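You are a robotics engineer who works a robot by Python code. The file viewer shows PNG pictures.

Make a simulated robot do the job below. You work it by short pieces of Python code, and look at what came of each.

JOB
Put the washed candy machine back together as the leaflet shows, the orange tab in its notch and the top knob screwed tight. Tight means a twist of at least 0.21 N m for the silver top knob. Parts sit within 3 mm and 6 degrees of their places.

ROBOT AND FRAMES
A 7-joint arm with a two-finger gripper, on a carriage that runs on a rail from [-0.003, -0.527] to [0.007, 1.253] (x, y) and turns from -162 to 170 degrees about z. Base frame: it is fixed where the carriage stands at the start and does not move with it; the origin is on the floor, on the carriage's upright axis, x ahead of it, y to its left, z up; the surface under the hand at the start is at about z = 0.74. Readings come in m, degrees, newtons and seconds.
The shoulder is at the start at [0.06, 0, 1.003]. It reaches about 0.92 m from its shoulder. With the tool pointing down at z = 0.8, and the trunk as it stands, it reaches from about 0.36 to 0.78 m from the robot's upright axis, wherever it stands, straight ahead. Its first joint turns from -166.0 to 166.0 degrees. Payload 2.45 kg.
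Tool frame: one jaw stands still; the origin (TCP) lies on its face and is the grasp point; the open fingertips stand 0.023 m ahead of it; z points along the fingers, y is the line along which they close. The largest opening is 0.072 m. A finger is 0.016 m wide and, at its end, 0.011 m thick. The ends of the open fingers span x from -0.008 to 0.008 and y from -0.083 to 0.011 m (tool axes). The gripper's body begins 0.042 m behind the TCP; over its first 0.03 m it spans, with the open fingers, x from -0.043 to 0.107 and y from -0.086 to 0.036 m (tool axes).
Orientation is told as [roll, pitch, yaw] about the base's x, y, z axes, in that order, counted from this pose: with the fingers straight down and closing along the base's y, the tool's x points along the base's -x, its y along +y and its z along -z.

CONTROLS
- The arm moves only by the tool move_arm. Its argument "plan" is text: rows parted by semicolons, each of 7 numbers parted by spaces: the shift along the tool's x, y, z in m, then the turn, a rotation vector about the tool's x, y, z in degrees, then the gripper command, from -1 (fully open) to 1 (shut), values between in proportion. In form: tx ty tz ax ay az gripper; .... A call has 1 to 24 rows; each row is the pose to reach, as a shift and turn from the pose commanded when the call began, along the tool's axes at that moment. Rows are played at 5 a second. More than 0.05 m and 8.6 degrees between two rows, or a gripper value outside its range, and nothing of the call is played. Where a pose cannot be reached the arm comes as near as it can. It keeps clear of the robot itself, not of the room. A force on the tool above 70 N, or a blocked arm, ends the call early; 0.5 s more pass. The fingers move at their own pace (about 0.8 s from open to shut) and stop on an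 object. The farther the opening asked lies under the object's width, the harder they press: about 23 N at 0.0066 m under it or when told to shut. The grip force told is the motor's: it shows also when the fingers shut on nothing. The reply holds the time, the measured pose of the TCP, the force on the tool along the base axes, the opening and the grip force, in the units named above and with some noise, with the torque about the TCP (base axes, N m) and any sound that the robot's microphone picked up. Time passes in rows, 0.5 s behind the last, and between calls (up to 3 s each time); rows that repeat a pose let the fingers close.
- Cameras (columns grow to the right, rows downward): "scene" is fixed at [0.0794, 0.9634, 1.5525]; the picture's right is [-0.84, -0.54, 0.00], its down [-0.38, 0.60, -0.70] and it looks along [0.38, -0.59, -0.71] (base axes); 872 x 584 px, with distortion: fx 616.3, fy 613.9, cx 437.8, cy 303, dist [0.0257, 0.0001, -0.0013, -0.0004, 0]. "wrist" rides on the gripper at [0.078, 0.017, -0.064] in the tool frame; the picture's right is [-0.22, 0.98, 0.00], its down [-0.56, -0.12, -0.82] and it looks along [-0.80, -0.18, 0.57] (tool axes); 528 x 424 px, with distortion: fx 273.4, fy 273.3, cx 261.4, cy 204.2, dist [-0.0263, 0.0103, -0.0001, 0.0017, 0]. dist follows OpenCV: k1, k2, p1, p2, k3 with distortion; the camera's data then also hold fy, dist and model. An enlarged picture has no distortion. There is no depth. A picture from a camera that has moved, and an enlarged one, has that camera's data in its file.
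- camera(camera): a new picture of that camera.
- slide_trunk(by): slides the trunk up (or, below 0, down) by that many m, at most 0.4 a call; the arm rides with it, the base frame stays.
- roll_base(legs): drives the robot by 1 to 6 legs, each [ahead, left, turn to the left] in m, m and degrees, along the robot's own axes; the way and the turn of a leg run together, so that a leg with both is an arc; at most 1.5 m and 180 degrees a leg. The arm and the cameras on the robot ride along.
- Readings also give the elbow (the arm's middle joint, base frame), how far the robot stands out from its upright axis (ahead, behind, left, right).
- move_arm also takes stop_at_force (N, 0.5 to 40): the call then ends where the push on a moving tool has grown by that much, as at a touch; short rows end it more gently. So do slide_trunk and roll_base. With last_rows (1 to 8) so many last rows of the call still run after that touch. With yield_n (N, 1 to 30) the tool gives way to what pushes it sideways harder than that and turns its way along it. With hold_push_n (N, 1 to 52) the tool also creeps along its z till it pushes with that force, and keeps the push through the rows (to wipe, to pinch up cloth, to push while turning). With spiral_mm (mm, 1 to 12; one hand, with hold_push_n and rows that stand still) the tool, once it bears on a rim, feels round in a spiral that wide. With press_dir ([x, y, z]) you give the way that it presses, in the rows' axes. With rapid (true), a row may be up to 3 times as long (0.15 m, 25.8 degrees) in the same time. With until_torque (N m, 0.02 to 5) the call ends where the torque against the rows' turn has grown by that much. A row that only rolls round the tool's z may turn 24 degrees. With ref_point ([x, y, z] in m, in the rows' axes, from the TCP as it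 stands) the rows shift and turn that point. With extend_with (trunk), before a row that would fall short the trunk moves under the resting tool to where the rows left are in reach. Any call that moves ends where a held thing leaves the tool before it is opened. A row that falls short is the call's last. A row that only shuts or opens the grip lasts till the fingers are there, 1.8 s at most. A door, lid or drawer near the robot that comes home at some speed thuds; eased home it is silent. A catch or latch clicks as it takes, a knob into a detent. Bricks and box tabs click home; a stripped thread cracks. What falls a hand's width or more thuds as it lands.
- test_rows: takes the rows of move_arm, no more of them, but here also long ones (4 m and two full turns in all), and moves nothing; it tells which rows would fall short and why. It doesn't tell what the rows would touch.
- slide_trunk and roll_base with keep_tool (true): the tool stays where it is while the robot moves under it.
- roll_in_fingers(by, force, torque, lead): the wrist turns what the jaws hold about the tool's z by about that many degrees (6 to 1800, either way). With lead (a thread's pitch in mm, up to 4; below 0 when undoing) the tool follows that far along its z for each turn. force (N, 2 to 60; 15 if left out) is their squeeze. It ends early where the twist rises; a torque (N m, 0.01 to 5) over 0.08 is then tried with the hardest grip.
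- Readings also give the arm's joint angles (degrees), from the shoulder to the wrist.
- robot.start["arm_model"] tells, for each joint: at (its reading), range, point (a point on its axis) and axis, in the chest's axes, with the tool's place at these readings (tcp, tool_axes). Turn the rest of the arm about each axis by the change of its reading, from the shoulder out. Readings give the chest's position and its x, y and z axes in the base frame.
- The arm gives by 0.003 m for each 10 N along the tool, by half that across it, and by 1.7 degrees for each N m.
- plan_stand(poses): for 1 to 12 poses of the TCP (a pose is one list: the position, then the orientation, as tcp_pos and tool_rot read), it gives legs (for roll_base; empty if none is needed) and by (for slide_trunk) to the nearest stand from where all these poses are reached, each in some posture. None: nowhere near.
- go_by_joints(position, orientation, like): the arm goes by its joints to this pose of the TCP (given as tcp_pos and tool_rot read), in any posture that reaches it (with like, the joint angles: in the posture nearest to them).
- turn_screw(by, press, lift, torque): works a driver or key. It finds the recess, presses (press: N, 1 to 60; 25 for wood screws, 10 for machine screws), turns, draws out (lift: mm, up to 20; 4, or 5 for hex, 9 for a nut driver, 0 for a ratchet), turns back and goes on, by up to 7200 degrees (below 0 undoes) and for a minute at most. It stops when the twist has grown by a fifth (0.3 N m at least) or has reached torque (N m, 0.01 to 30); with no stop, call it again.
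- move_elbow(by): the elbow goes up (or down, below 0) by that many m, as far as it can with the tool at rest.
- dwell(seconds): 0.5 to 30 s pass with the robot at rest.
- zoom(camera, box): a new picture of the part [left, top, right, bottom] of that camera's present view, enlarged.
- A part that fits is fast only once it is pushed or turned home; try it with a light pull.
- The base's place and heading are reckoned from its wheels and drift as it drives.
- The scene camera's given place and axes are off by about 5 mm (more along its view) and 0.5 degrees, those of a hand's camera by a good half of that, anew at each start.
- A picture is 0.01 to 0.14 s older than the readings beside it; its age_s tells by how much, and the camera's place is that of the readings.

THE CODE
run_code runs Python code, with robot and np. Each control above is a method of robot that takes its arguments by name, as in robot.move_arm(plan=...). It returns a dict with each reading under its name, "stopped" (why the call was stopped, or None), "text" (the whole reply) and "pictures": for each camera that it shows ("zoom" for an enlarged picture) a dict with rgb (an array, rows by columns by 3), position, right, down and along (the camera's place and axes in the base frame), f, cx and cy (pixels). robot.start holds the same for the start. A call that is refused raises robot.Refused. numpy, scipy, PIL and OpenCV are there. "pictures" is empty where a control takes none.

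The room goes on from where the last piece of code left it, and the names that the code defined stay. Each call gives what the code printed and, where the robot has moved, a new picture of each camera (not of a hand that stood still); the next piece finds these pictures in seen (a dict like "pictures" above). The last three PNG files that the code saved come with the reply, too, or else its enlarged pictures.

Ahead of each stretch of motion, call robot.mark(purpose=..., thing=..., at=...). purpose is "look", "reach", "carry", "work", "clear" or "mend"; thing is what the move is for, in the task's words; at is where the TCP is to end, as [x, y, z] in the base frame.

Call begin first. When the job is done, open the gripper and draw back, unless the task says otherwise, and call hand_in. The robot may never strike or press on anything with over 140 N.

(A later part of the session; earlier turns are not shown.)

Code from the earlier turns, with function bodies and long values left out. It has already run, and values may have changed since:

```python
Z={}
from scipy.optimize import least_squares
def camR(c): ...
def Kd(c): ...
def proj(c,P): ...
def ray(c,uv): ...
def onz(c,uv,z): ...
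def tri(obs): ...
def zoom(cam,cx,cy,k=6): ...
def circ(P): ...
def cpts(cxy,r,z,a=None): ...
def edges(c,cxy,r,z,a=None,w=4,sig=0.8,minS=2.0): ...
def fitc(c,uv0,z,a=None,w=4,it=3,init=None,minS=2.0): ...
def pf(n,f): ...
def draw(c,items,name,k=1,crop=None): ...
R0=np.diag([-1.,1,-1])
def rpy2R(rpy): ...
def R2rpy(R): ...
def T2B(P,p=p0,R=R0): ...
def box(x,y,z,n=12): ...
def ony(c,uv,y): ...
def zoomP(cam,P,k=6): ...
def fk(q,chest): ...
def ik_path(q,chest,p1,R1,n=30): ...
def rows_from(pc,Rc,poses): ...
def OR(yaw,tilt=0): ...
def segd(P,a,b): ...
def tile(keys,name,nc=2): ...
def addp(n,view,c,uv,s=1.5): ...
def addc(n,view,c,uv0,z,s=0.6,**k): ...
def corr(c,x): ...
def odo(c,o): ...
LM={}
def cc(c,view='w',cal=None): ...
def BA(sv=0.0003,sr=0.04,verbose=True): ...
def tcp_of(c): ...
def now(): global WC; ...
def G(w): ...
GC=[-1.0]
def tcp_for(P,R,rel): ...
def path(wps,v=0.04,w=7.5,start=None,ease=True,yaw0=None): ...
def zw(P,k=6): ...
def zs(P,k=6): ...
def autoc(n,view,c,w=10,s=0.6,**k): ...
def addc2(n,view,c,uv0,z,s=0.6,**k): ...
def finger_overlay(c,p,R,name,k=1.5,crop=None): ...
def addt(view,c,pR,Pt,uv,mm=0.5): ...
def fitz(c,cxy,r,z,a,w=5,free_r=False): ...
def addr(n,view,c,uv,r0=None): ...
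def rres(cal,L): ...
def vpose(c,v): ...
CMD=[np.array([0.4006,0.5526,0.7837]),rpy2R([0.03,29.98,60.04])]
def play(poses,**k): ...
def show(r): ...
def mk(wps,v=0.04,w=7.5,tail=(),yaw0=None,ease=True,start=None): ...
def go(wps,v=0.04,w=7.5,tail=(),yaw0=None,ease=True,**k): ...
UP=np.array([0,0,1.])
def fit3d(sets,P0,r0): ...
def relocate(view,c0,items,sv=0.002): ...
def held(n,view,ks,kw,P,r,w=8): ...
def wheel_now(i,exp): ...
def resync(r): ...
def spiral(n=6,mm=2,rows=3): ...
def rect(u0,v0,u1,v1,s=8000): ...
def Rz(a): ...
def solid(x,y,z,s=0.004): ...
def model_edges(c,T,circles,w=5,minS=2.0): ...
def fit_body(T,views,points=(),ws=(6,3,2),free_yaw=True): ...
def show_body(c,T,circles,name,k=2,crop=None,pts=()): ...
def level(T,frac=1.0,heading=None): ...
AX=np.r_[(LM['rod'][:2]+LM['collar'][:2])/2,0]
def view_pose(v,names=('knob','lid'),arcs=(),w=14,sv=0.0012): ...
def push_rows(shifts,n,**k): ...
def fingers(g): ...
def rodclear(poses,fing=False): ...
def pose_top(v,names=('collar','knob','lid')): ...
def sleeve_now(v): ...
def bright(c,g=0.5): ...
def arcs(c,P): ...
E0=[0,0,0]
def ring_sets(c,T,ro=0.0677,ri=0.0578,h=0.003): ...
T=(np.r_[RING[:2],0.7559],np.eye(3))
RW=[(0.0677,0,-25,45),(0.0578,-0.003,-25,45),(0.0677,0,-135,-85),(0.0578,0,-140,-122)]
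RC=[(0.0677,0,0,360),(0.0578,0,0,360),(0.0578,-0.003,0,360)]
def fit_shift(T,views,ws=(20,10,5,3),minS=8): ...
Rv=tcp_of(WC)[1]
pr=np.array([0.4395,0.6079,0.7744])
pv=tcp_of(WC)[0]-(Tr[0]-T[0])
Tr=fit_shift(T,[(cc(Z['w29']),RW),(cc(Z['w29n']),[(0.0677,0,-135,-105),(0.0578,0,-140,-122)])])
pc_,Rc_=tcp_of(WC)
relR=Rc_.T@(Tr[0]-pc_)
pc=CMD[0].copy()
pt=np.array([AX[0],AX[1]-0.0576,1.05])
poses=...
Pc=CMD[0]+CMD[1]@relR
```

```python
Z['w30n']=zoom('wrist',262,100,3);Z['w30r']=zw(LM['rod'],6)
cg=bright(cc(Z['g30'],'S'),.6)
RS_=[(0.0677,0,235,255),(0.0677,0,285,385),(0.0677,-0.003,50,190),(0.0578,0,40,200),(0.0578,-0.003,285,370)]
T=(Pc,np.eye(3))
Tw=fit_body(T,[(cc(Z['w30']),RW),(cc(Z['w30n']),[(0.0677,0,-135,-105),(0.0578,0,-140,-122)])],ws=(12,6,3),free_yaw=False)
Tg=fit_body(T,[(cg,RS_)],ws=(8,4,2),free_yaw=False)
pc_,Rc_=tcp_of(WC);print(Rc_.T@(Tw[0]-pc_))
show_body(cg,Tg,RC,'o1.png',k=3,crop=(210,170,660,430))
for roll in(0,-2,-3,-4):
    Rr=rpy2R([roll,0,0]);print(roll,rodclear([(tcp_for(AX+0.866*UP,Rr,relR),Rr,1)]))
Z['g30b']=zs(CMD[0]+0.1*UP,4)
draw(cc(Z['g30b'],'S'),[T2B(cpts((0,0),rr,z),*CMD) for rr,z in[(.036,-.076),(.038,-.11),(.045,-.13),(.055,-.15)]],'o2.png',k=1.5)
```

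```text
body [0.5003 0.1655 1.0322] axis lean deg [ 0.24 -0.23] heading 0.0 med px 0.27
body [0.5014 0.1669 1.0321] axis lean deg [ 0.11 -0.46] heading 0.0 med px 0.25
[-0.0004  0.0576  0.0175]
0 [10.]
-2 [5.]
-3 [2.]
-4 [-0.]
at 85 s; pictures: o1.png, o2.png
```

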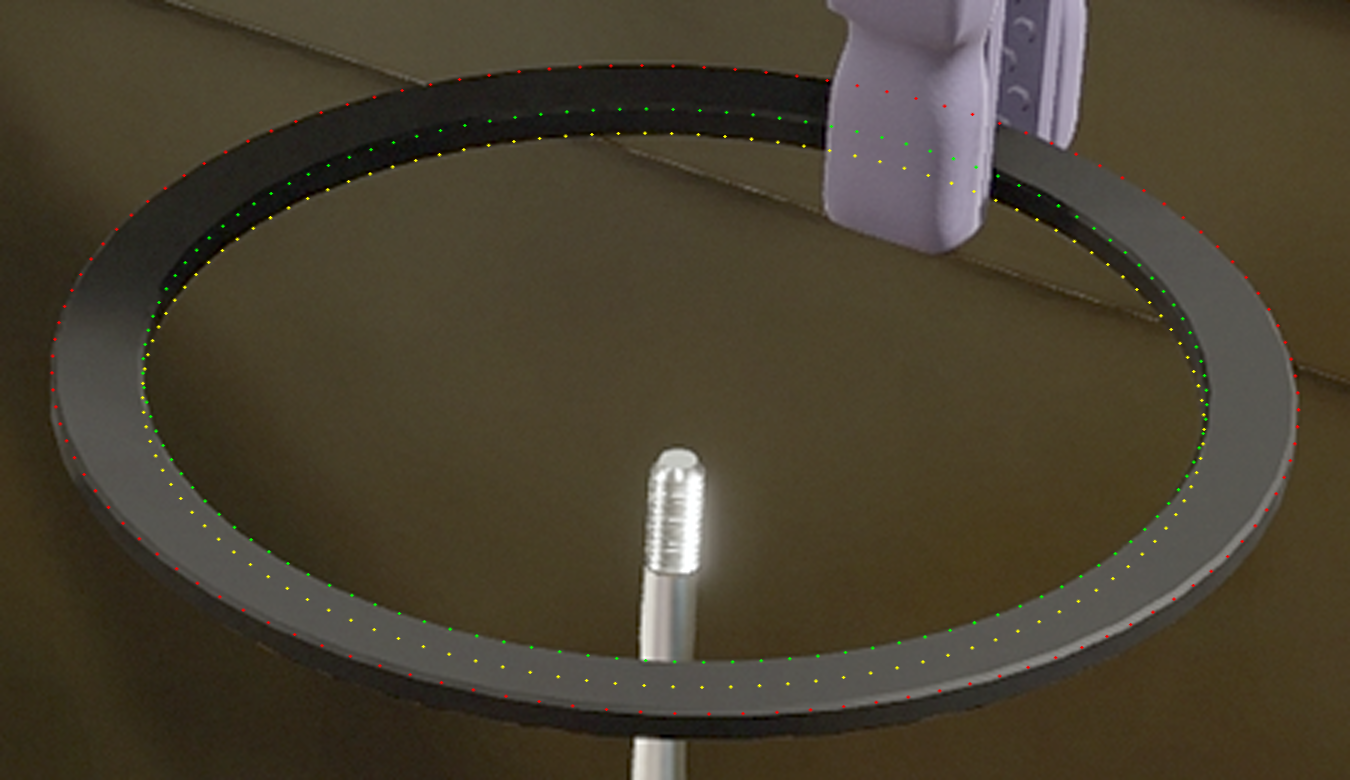

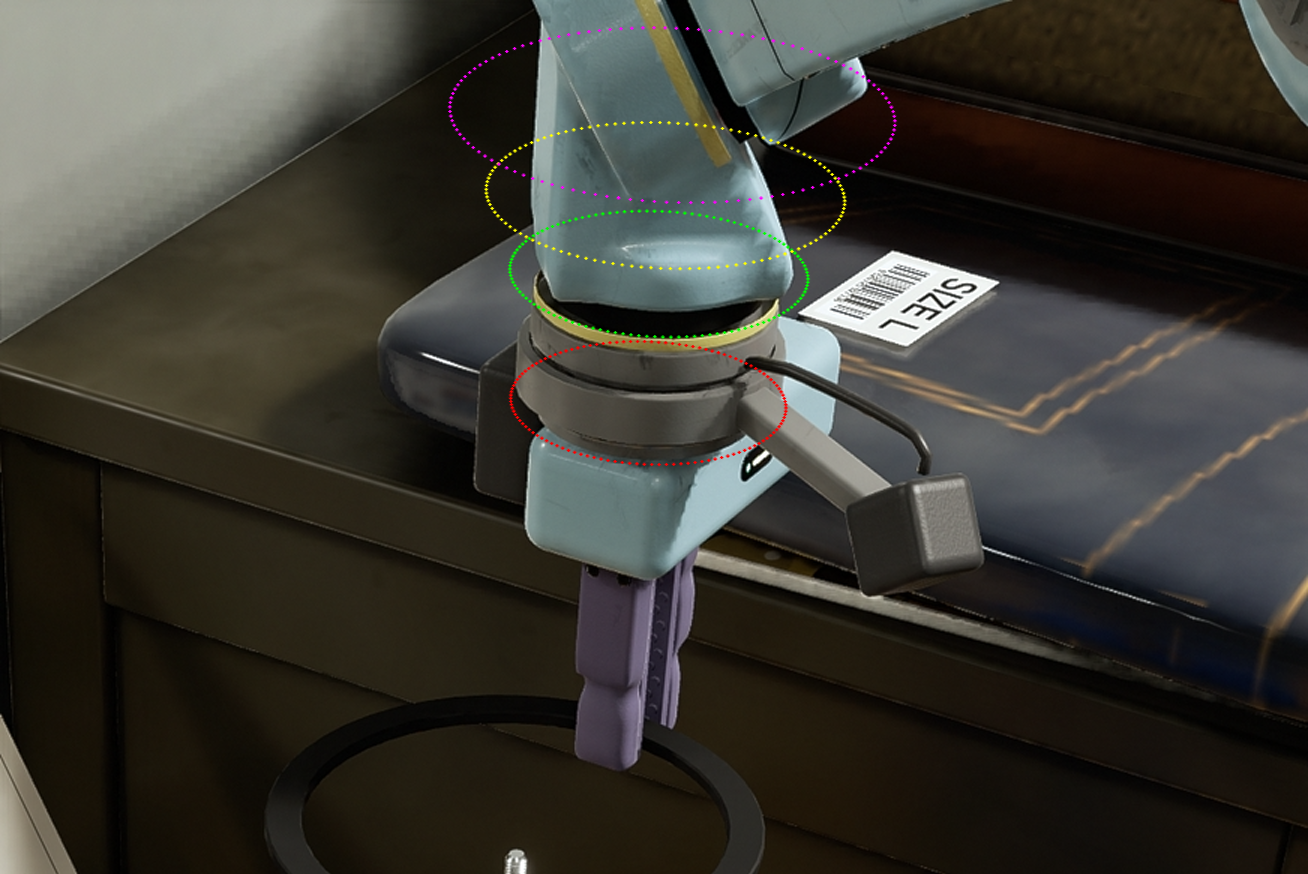

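```python
CMD[:]=[pc_+(Tg[0]-Tw[0])*0.8,Rc_];relR=np.array([-0.0003,0.0576,0.0175])
ER=[-3,0,0];RR=rpy2R(ER)
pf_=tcp_for(AX+0.8665*UP,RR,relR);print(pf_)
r=go([(pf_+0.03*UP,[-2,0,0],1),(pf_+0.012*UP,ER,1)],v=0.03)
def ring_now(v):
    Pc=CMD[0]+CMD[1]@relR;Rb=CMD[1]@R0.T
    Z[v]=zoom('wrist',340,190,1.5);Z[v+'n']=zoom('wrist',262,100,3);Z[v+'g']=zs(Pc,5.5)
    cg=bright(cc(Z[v+'g'],'S'),.6)
    # collar in the wrist view gives the hand's true place
    Tc=fit_shift((LM['collar'],np.eye(3)),[(cc(Z[v]),[(0.05185,0,-25,40)]),(cc(Z[v+'n']),[(0.05185,0,-150,-122),(0.0567,0,-150,-125)])],ws=(8,5,3))
    return cg,Pc,Rb,Tc
Z['w31']=zoom('wrist',340,190,1.5);Z['w31n']=zoom('wrist',262,70,3);Z['g31']=zs(LM['collar'],5.5);Z['g31b']=zs(LM['rod'],5)
tile(['w31','w31n'],'t1.png');draw(bright(Z['g31'],.6),[],'t3.png');tile(['g31b'],'t2.png',1)
```

```text
[0.5008 0.1087 0.887 ]
time: 87.1 | wrist_force: [0.3, -0.1, -0.8] | wrist_torque: [0.02, -0.04, -0.01] | width: 0.009 | gripper_force: 22.6 | joint angles: [20.6, 36.1, -10.9, 105.7, -5.1, 43.1, -46.4] | stopped: None
  cmd [0.5008 0.1087 0.899 ] rot [-3.33 -0.11  0.29] cam-cmd [-2.9 -2.5  0.4] tcp-cmd [-3.  -3.1  0.8] fk-cmd [-2.5 -2.   0.1] rows 7
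at 87 s; pictures: scene, wrist, t1.png, t3.png, t2.png
```

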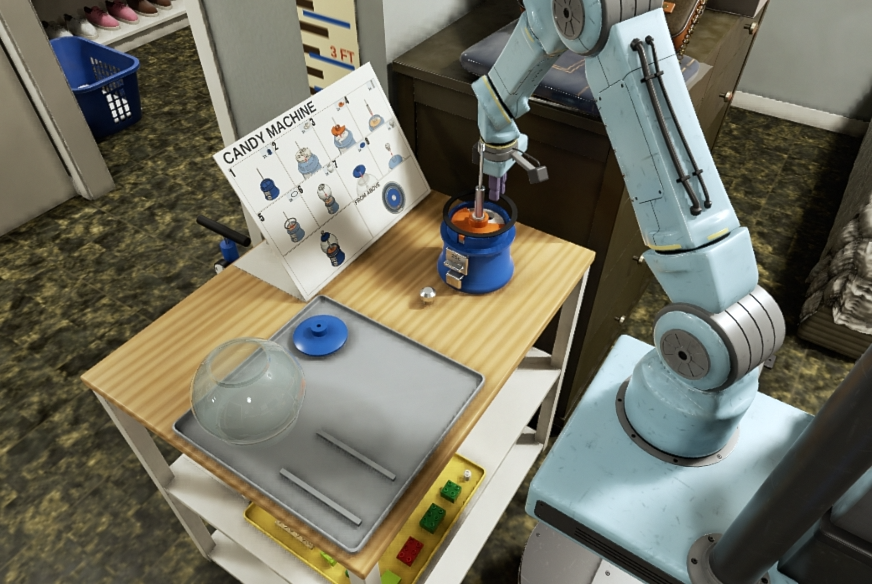

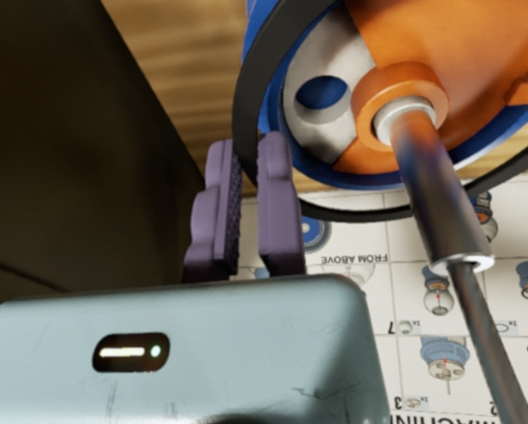

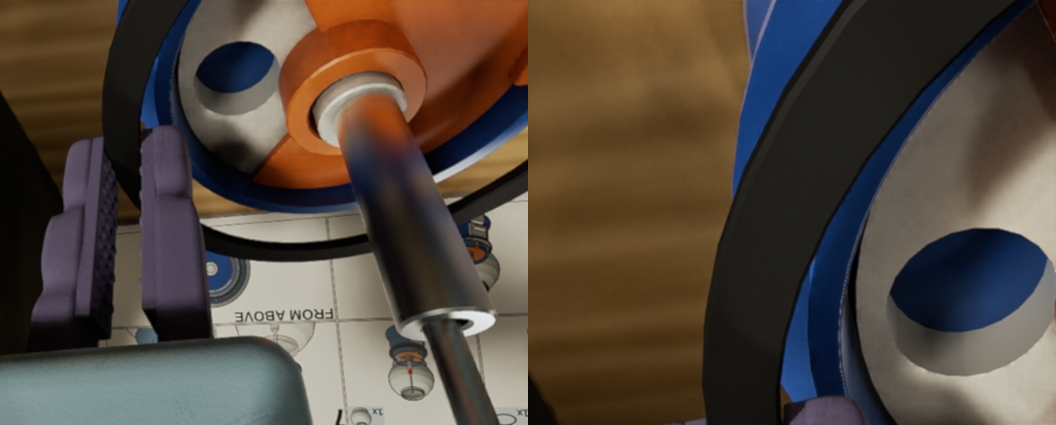

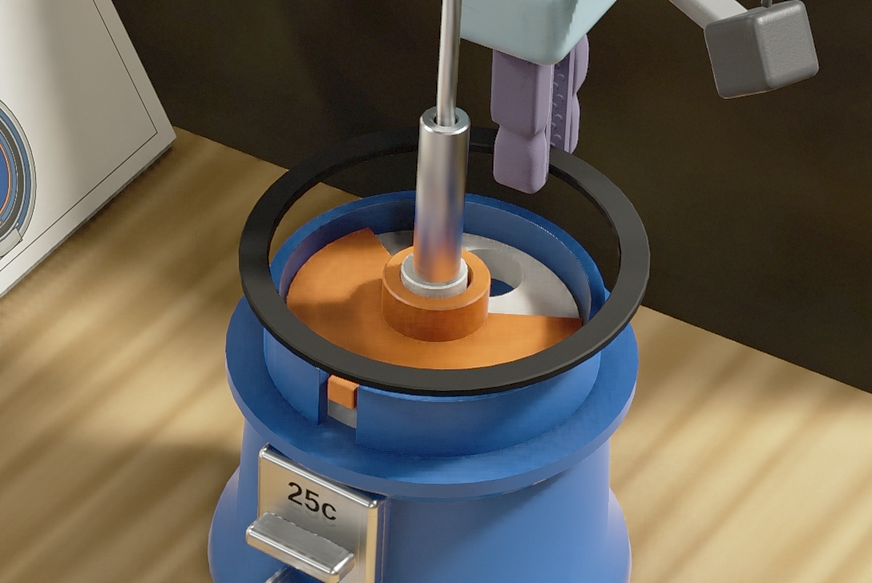

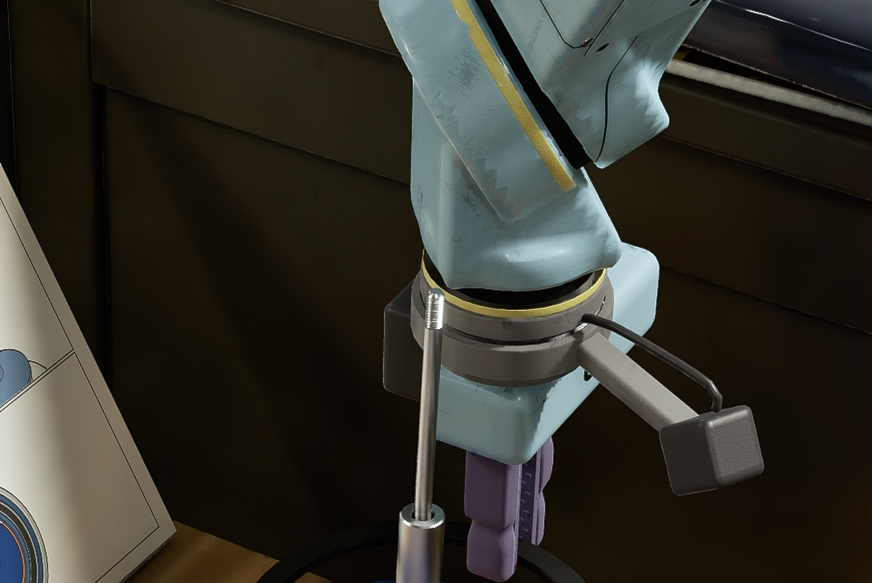

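```python
def fit_tcp(held_views,rel,fixed_views,ws=(10,6,3,2),minS=4,p0=None):
    """true TCP from the held body seen by the scene camera and fixed circles seen by the wrist camera"""
    pc_,Rc_=tcp_of(WC);p=pc_.copy() if p0 is None else p0;Rb=Rc_@rel[1]
    Th=lambda p:(p+Rc_@rel[0],Rb);Tf=lambda p,P:(P+pc_-p,np.eye(3))
    for w in ws:
        E=[(c,model_edges(c,Th(p),cs,w,minS),Th) for c,cs in held_views]+[(c,model_edges(c,Tf(p,P),cs,w,minS),(lambda p,P=P:Tf(p,P))) for c,P,cs in fixed_views]
        f=lambda x:np.concatenate([((proj(c,T2B(M,*Tx(x)))-e)*n).sum(1) for c,(M,e,n),Tx in E])
        s=least_squares(f,p,x_scale=.001,loss='cauchy',f_scale=w/3);p=s.x
    print('tcp',p,'med px',np.median(abs(s.fun)).round(2));return p,Rc_,Th(p),pc_-p
RS2=[(0.0677,0,205,250),(0.0677,0,345,385),(0.0677,-0.003,50,190),(0.0578,0,40,200),(0.0578,-0.003,345,375)]
def ring_now(v):
    Z[v]=zoom('wrist',340,190,1.5);Z[v+'n']=zoom('wrist',262,70,3);Z[v+'g']=zs(LM['collar'],5.5)
    cg=bright(cc(Z[v+'g'],'S'),.6);c1=bright(cc(Z[v]),.7);c2=bright(cc(Z[v+'n']),.7)
    p,R,Tb,d=fit_tcp([(cg,RS2)],(relR,R0.T),[(c1,LM['collar'],[(0.0567,0,-38,-8),(0.05185,0,-42,-10)]),(c2,LM['collar'],[(0.05185,0,-135,-85)])])
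    print('ring top centre - collar',(Tb[0]-LM['collar'])*1e3,'tips over collar',(p[2]-0.0228-LM['collar'][2])*1e3)
    show_body(cg,Tb,RC,'o1.png',k=2.5,crop=(200,110,680,520));draw(c1,[cpts(LM['collar']+d,rr,LM['collar'][2]+d[2]) for rr in(0.05185,0.0567)],'o2.png',k=2)
    return p,R,Tb
pv,Rv,Tb=ring_now('w31')
```

```text
tcp [0.4996 0.1071 0.9007] med px 0.48
ring top centre - collar [-1.2965 -1.8029 16.2645] tips over collar 14.2777943740634
at 87 s; pictures: o1.png, o2.png
```

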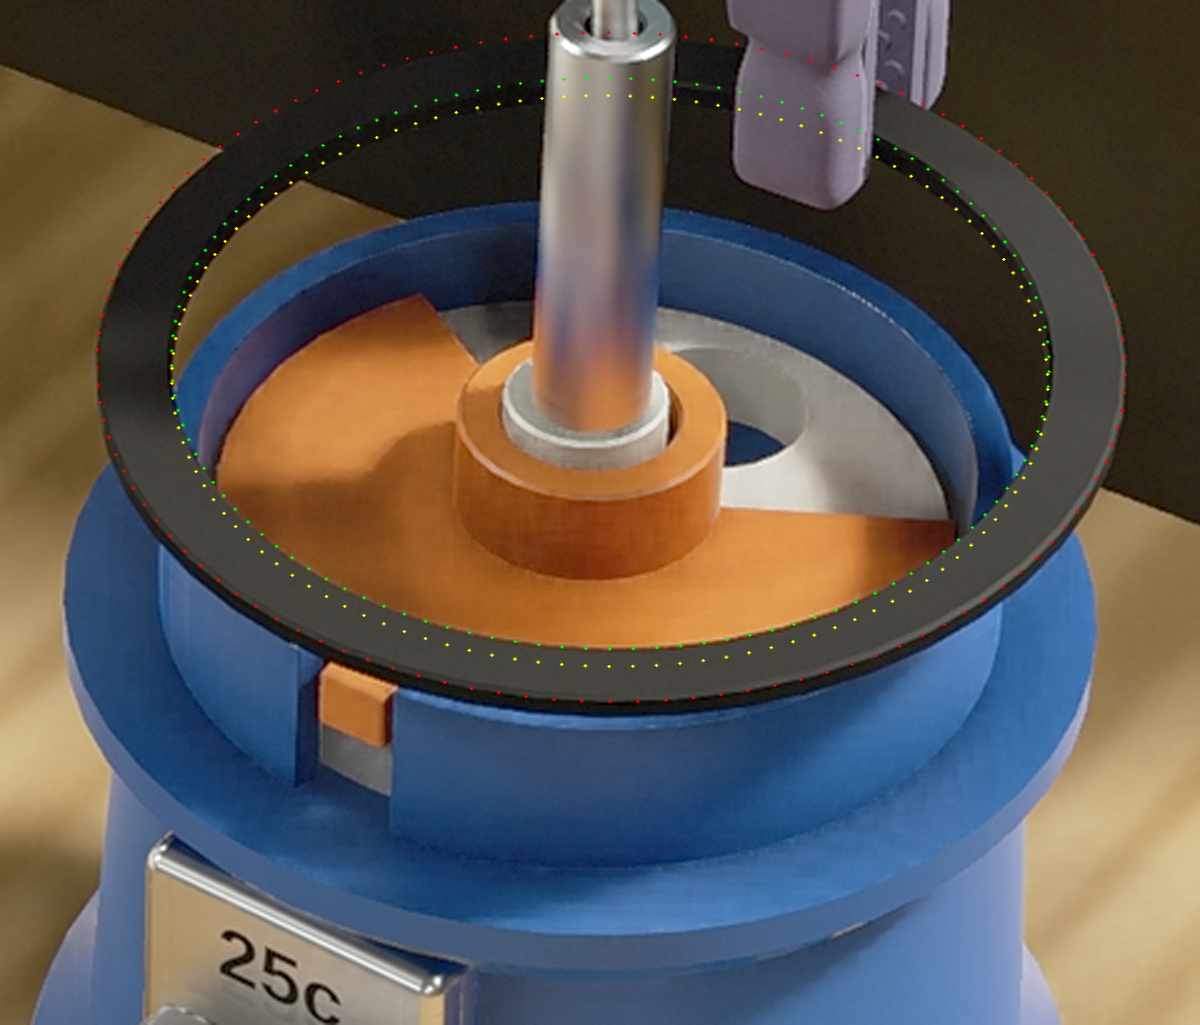

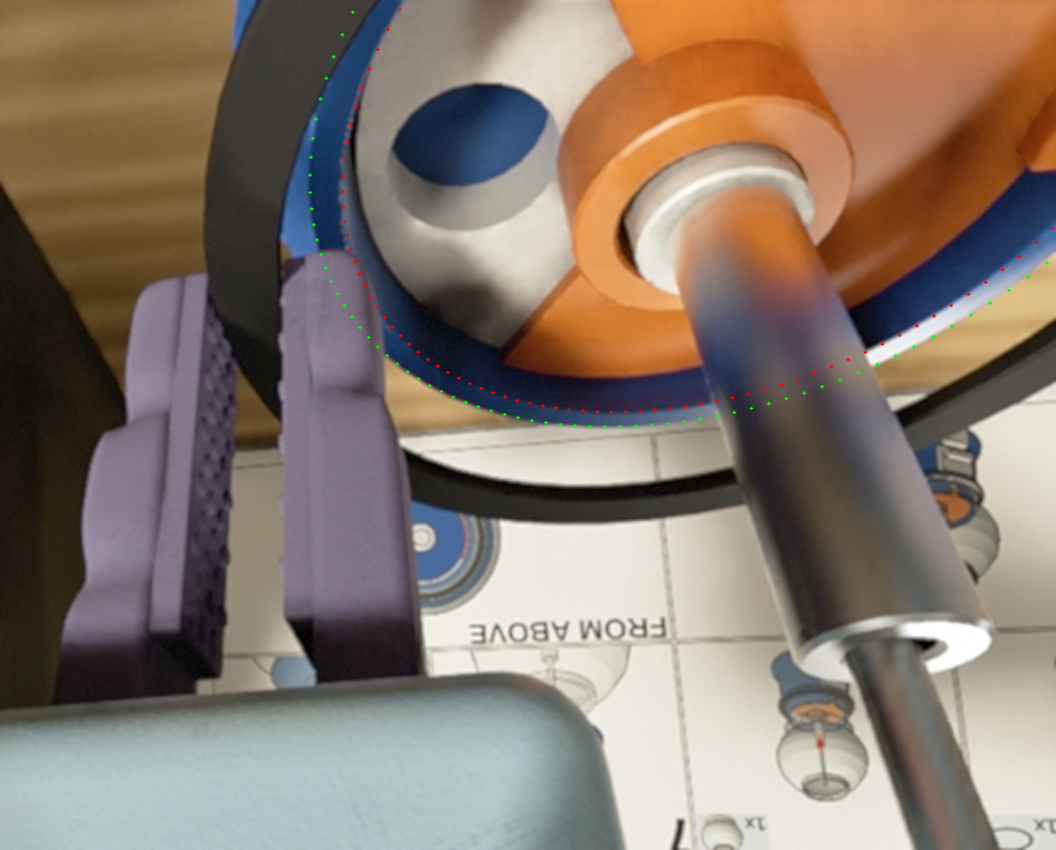

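```python
RinH=tcp_of(Z['w30'])[1].T@Tg[1]
def ring_now(v):
    Z[v]=zoom('wrist',340,190,1.5);Z[v+'n']=zoom('wrist',262,70,3);Z[v+'g']=zs(LM['collar'],5.5)
    cg=bright(cc(Z[v+'g'],'S'),.6);c1=bright(cc(Z[v]),.7);c2=bright(cc(Z[v+'n']),.7)
    p,R,Tb,d=fit_tcp([(cg,RS2)],(relR,RinH),[(c1,LM['collar'],[(0.0567,0,-38,-8),(0.05185,0,-42,-10)]),(c2,LM['collar'],[(0.05185,0,-135,-85)])])
    print('ring top centre - collar',(Tb[0]-LM['collar'])*1e3,'tips over collar',(p[2]-0.0228-LM['collar'][2])*1e3)
    show_body(cg,Tb,RC,'o1.png',k=2.5,crop=(200,110,680,520));draw(c1,[cpts(LM['collar']+d,rr,LM['collar'][2]+d[2]) for rr in(0.05185,0.0567)],'o2.png',k=2)
    return p,R,Tb
pv,Rv,Tb=ring_now('w31')
d=np.r_[(LM['collar']-Tb[0])[:2]+[0,0.0006],-0.0075];pc=CMD[0].copy()
r=play([(pc+d*[0.8,0.8,0.3],RR,1),(pc+d*[1,1,0.7],RR,1),(pc+d,RR,1)],stop_at_force=4)
pv,Rv,Tb=ring_now('w32')
```

```text
tcp [0.4996 0.107  0.9005] med px 0.27
ring top centre - collar [-1.3058 -1.8735 16.0973] tips over collar 14.11052139701785
time: 88.0 | wrist_force: [0.1, 0.3, -0.8] | wrist_torque: [-0.01, 0.0, -0.05] | width: 0.0098 | gripper_force: 22.7 | joint angles: [20.3, 37.0, -10.8, 105.6, -4.7, 42.3, -45.8] | stopped: None
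  cmd [0.5021 0.1111 0.8915] rot [-3.29 -0.18  0.33] cam-cmd [ 0.  -1.5  1.8] tcp-cmd [ 0.6 -2.1  1.8] fk-cmd [-0.9 -2.2  0.1] rows 3
tcp [0.5027 0.1099 0.8933] med px 0.28
ring top centre - collar [1.815  1.0842 8.8816] tips over collar 6.854923987465122
at 88 s; pictures: scene, wrist, o1.png, o2.png
```

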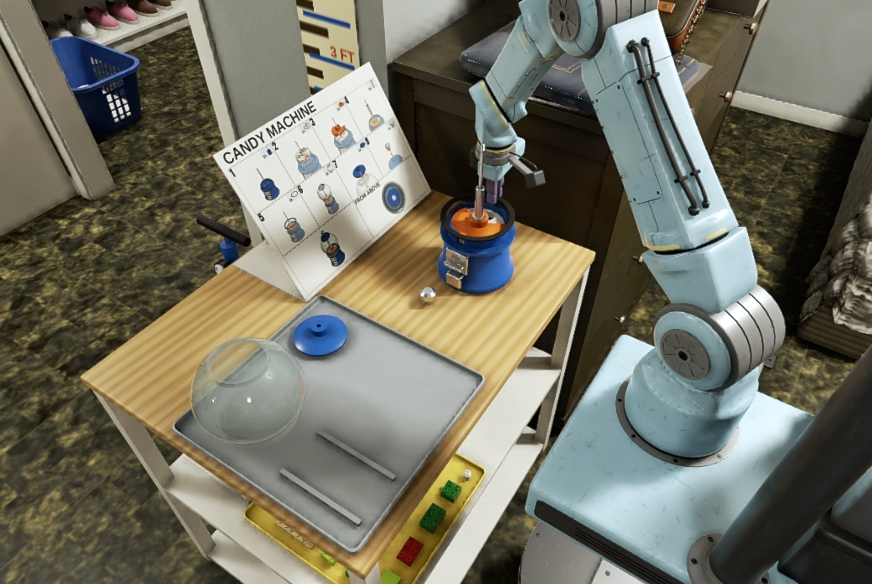

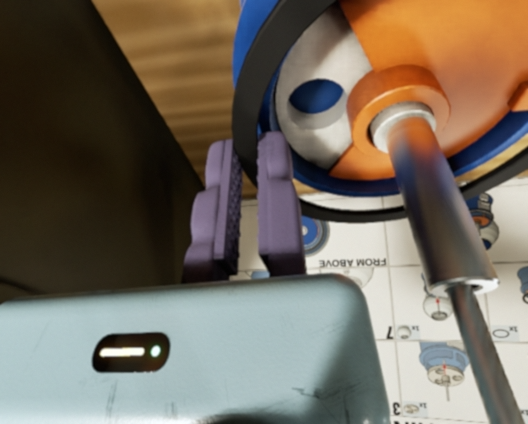

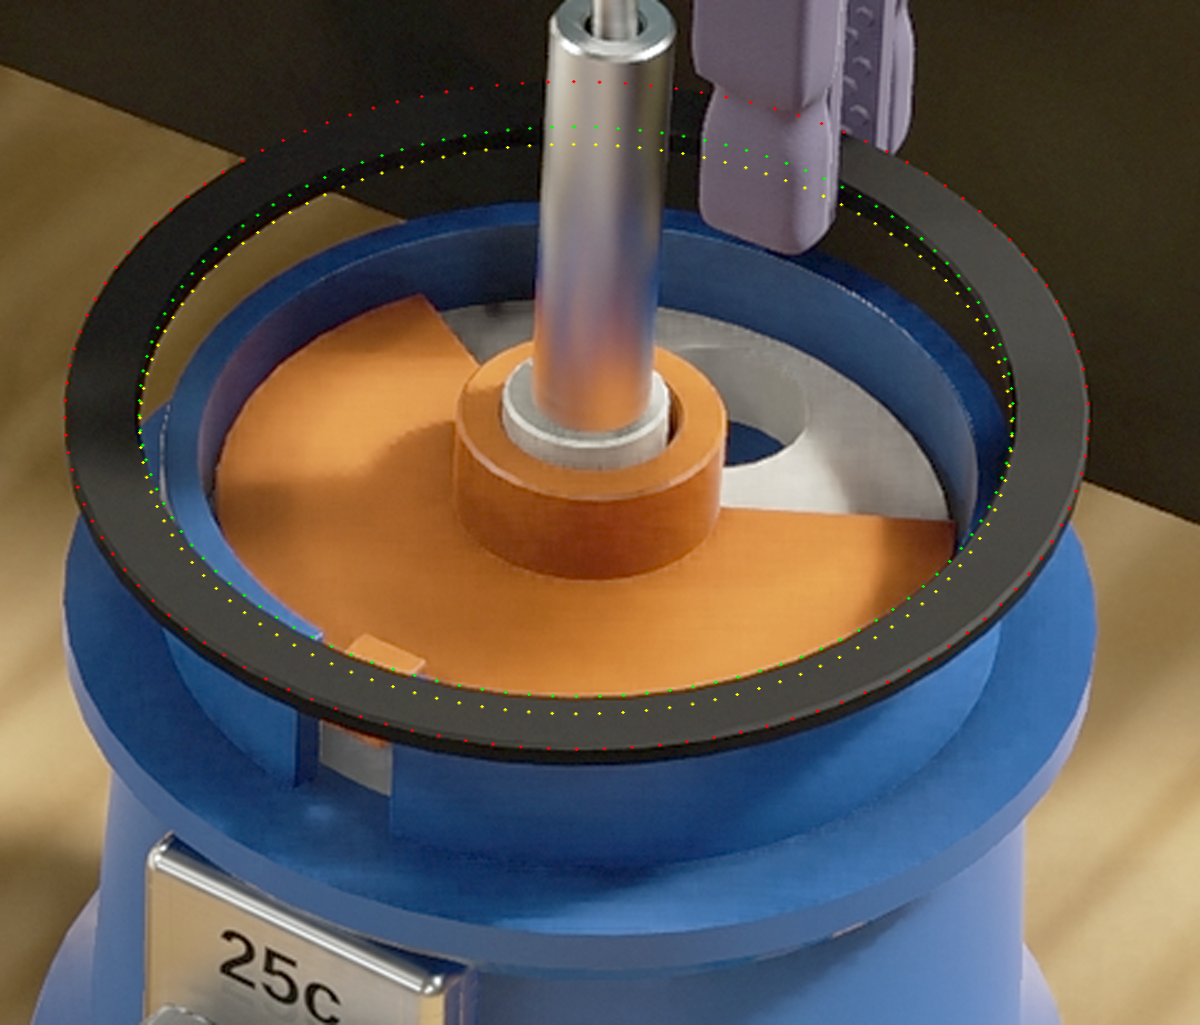

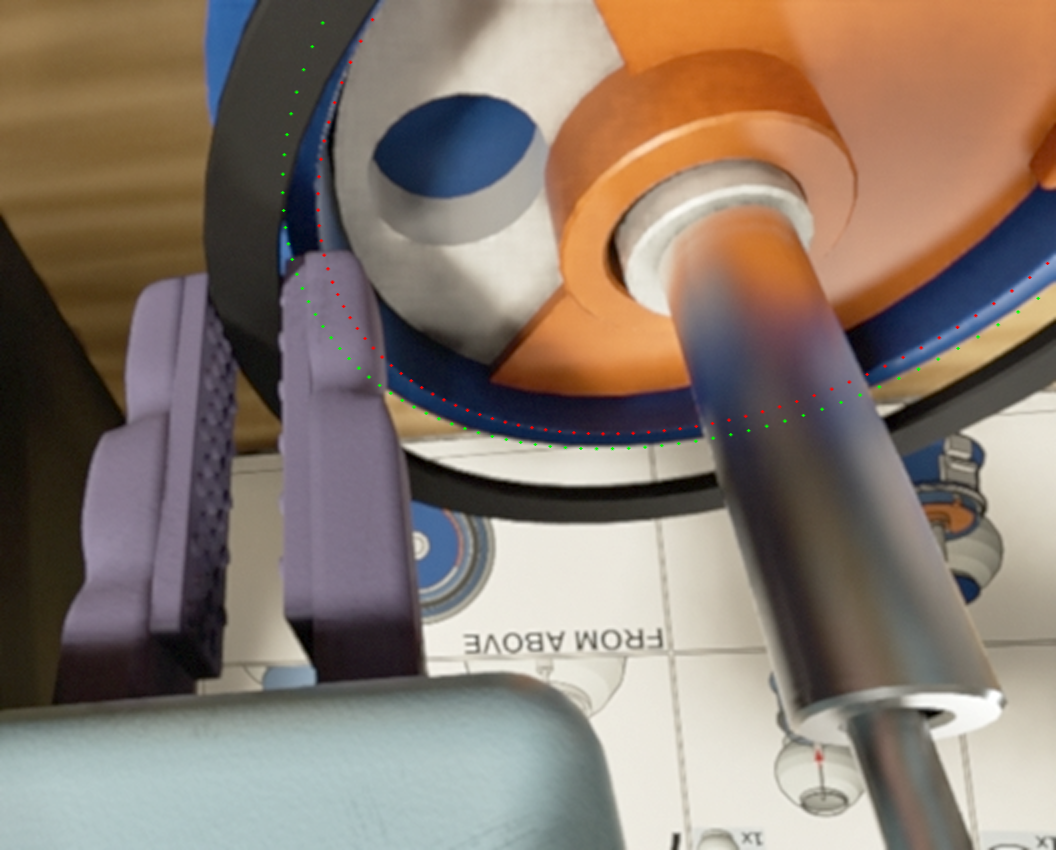

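```python
d=np.array([-0.0014,-0.0004,-0.0045]);pc=CMD[0].copy()
r=play([(pc+d*[1,1,0.4],RR,1),(pc+d,RR,1)],stop_at_force=4)
pv,Rv,Tb=ring_now('w33')
```

```text
time: 88.8 | wrist_force: [0.2, 0.6, -0.4] | wrist_torque: [-0.01, 0.01, -0.02] | width: 0.0098 | gripper_force: 23.6 | joint angles: [20.5, 37.2, -10.7, 106.0, -4.4, 41.3, -45.8] | stopped: None
  cmd [0.5007 0.1107 0.887 ] rot [-3.29 -0.15  0.28] cam-cmd [-1.3 -2.   1.3] tcp-cmd [-1.5 -1.7  0.5] fk-cmd [-0.7 -2.6  1.2] rows 2
tcp [0.5006 0.1092 0.889 ] med px 0.32
ring top centre - collar [-0.3353  0.3521  4.6662] tips over collar 2.6437712639417743
at 89 s; pictures: scene, wrist, o1.png, o2.png
```

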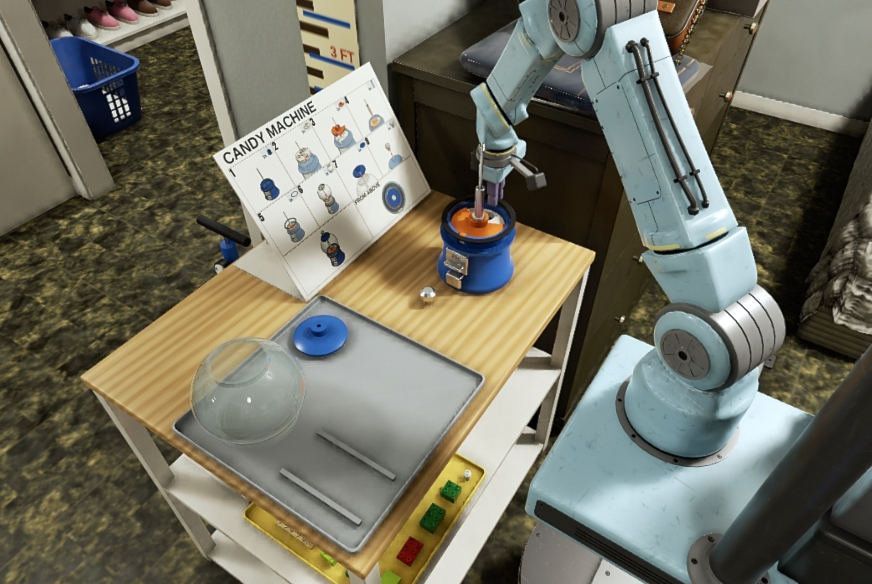

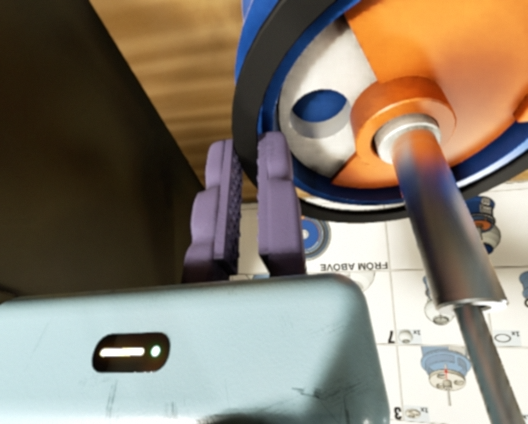

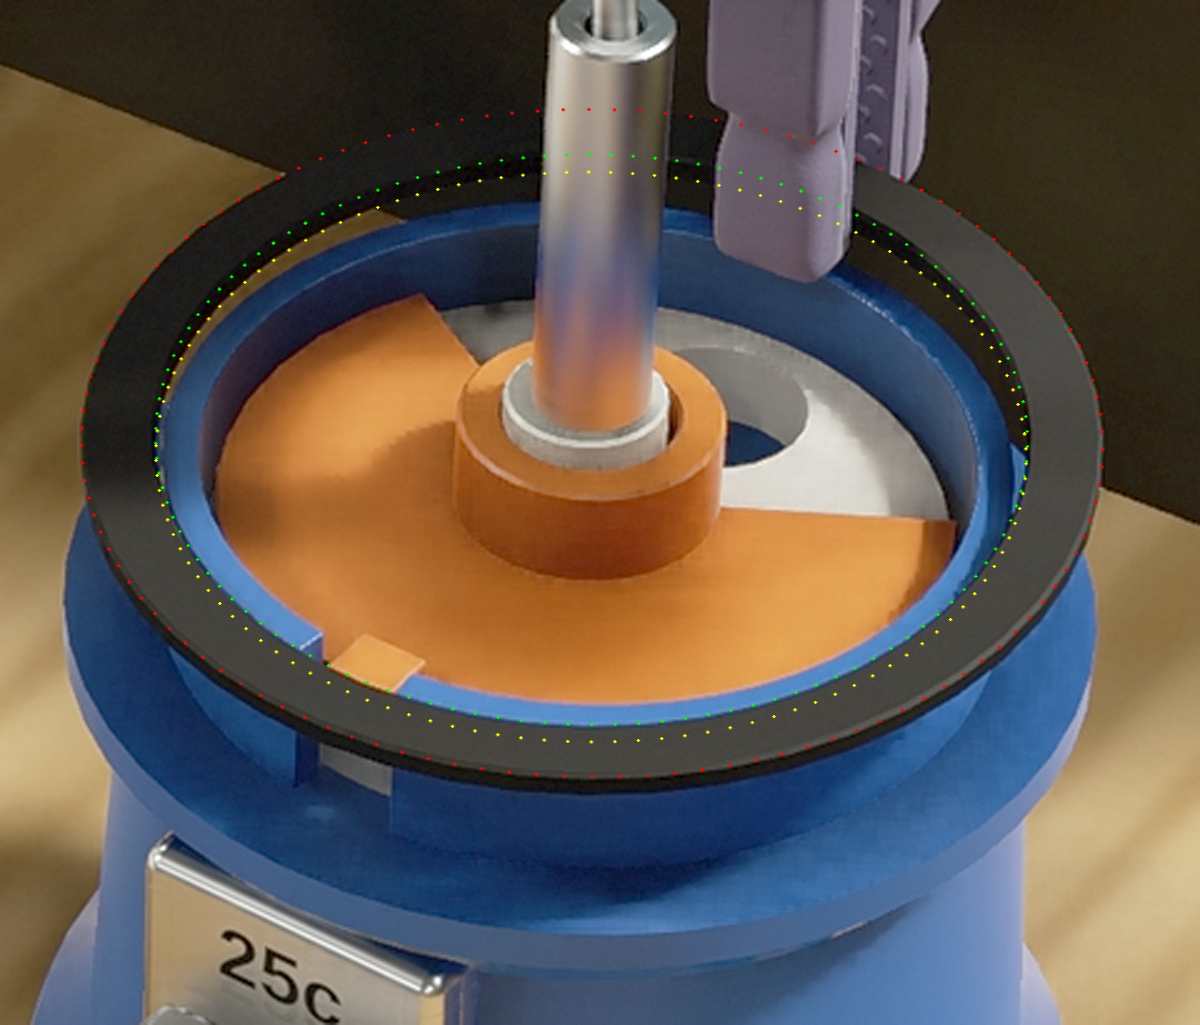

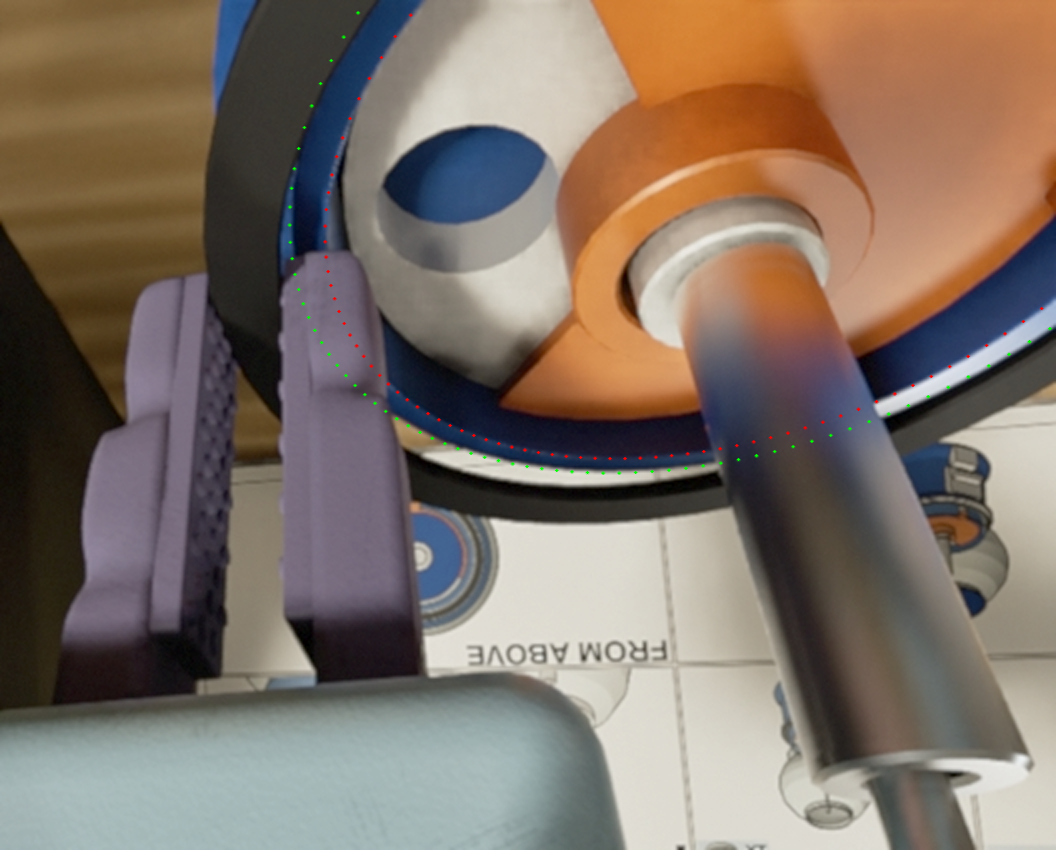

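```python
d=np.array([0.0002,-0.0008,-0.0023]);pc=CMD[0].copy()
r=play([(pc+d*0.6,RR,1),(pc+d,RR,1)],stop_at_force=4)
pv,Rv,Tb=ring_now('w34')
o=(Tb[0]-LM['collar'])*1e3
if abs(o[0])<0.9 and -1.3<o[1]<0.3:
    robot.mark(purpose='clear',thing='black ring',at=CMD[0].tolist())
    r=play([(CMD[0],CMD[1],G(0.022))])
    Z['g35']=zs(LM['collar'],5.5);draw(bright(Z['g35'],.6),[],'o1.png',k=2,crop=(150,110,730,560))
```

```text
time: 90.0 | wrist_force: [-0.3, 0.3, 0.2] | wrist_torque: [-0.03, -0.01, -0.03] | width: 0.0098 | gripper_force: 22.8 | joint angles: [20.6, 37.3, -10.6, 106.1, -4.3, 41.3, -45.8] | stopped: stopped in row 2: the force on the tool changed by as much as was asked; the commanded pose now lies on the row's line, as far along as the tool got
  >> ["stopped in row 2: the force on the tool changed by as much as was asked; the commanded pose now lies on the row's line, as far along as the tool got"]
  CMD resynced
  cmd [0.499  0.1088 0.8877] rot [-3.29 -0.16  0.26] cam-cmd [ 0.1 -0.1  0.4] tcp-cmd [-0.1  0.1 -0.4] fk-cmd [ 0.2 -0.1 -0.8] rows 2
tcp [0.5004 0.1086 0.8881] med px 0.27
ring top centre - collar [-0.4684 -0.2362  3.7131] tips over collar 1.6923077769281925
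time: 90.5 | wrist_force: [0.4, 0.4, -0.2] | wrist_torque: [0.02, 0.01, 0.01] | width: 0.0223 | gripper_force: 0.0 | joint angles: [20.6, 37.3, -10.6, 106.1, -4.3, 41.3, -45.8] | stopped: None
  >> ['mean force: [0.21, 0.45, 0.21]']
  cmd [0.499  0.1088 0.8877] rot [-3.28 -0.16  0.27] cam-cmd [0.2 0.2 0.4] tcp-cmd [-0.1  0.3 -0.4] fk-cmd [ 0.2 -0.1 -0.7] rows 1
at 91 s; pictures: scene, wrist, o2.png, o1.png
```

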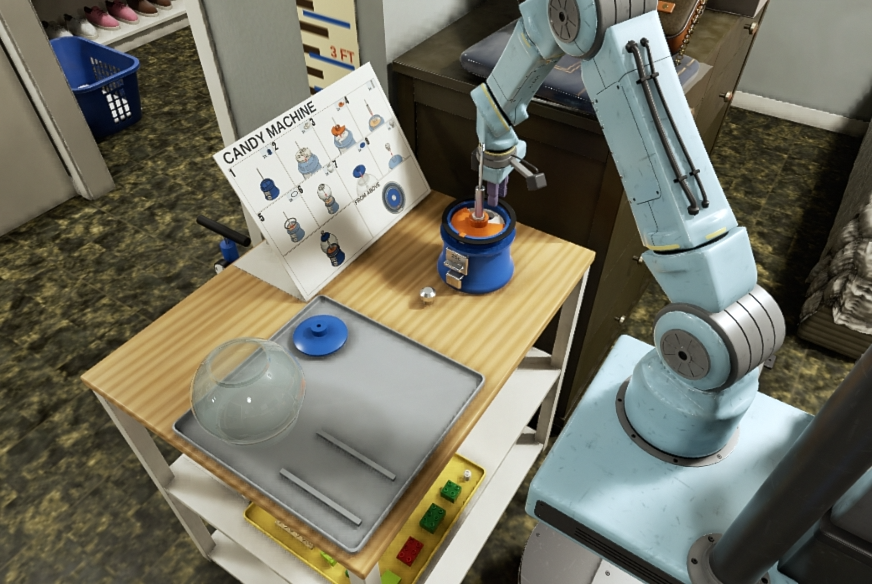

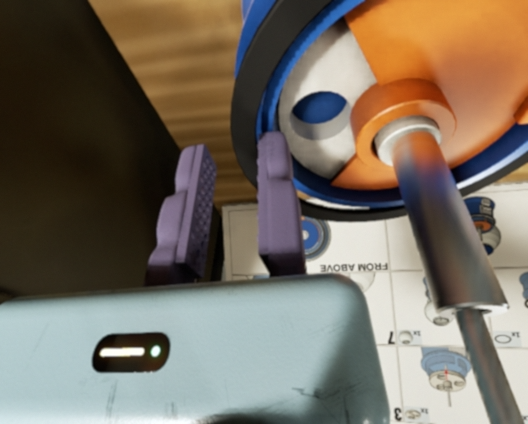

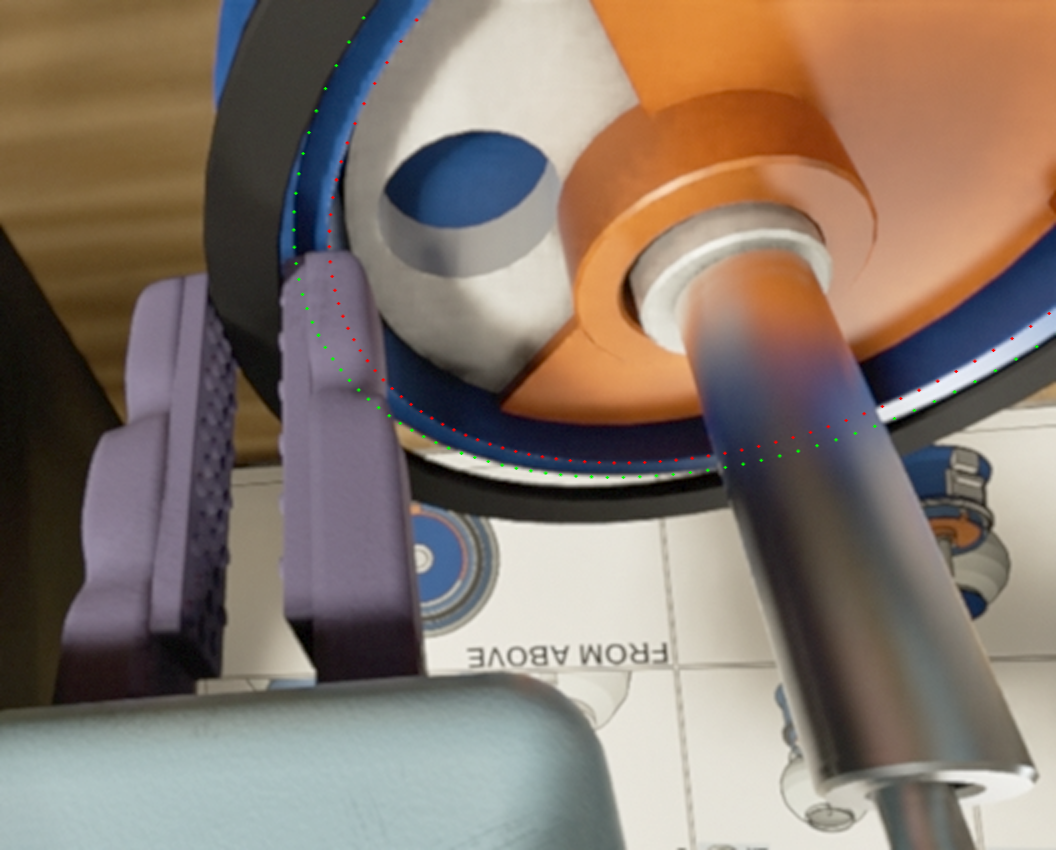

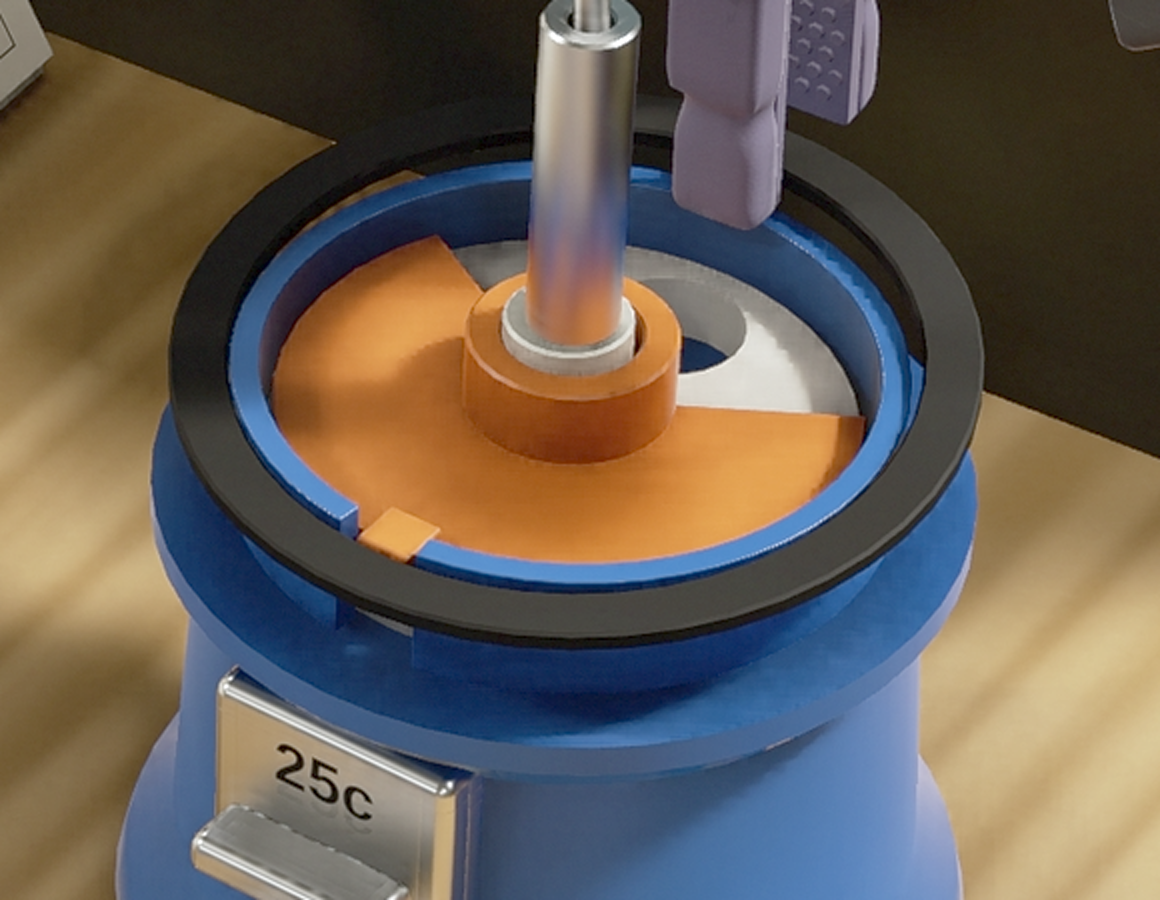

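```python
pc=CMD[0].copy()
robot.mark(purpose='clear',thing='black ring',at=(pc+[0,0.0035,0.001]).tolist())
r=play([(pc+[0.0002,0.0015,0.0003],rpy2R([-2.6,0,0.2]),GC[0]),(pc+[0.0004,0.0035,0.001],rpy2R([-1.5,0,0.2]),GC[0])])
Z['g36']=zs(LM['collar'],5.5);draw(bright(Z['g36'],.6),[],'o1.png',k=2,crop=(150,110,730,560))
```

```text
time: 91.3 | wrist_force: [0.0, 0.4, 0.3] | wrist_torque: [0.0, -0.02, -0.03] | width: 0.0223 | gripper_force: 0.1 | joint angles: [21.5, 37.2, -9.4, 105.8, -3.8, 42.9, -47.0] | stopped: None
  cmd [0.4994 0.1123 0.8887] rot [-1.51 -0.03  0.36] cam-cmd [-0.2  0.1 -0.6] tcp-cmd [0.8 1.6 0.3] fk-cmd [ 0.2  1.2 -0.6] rows 2
at 91 s; pictures: scene, wrist, o1.png
```

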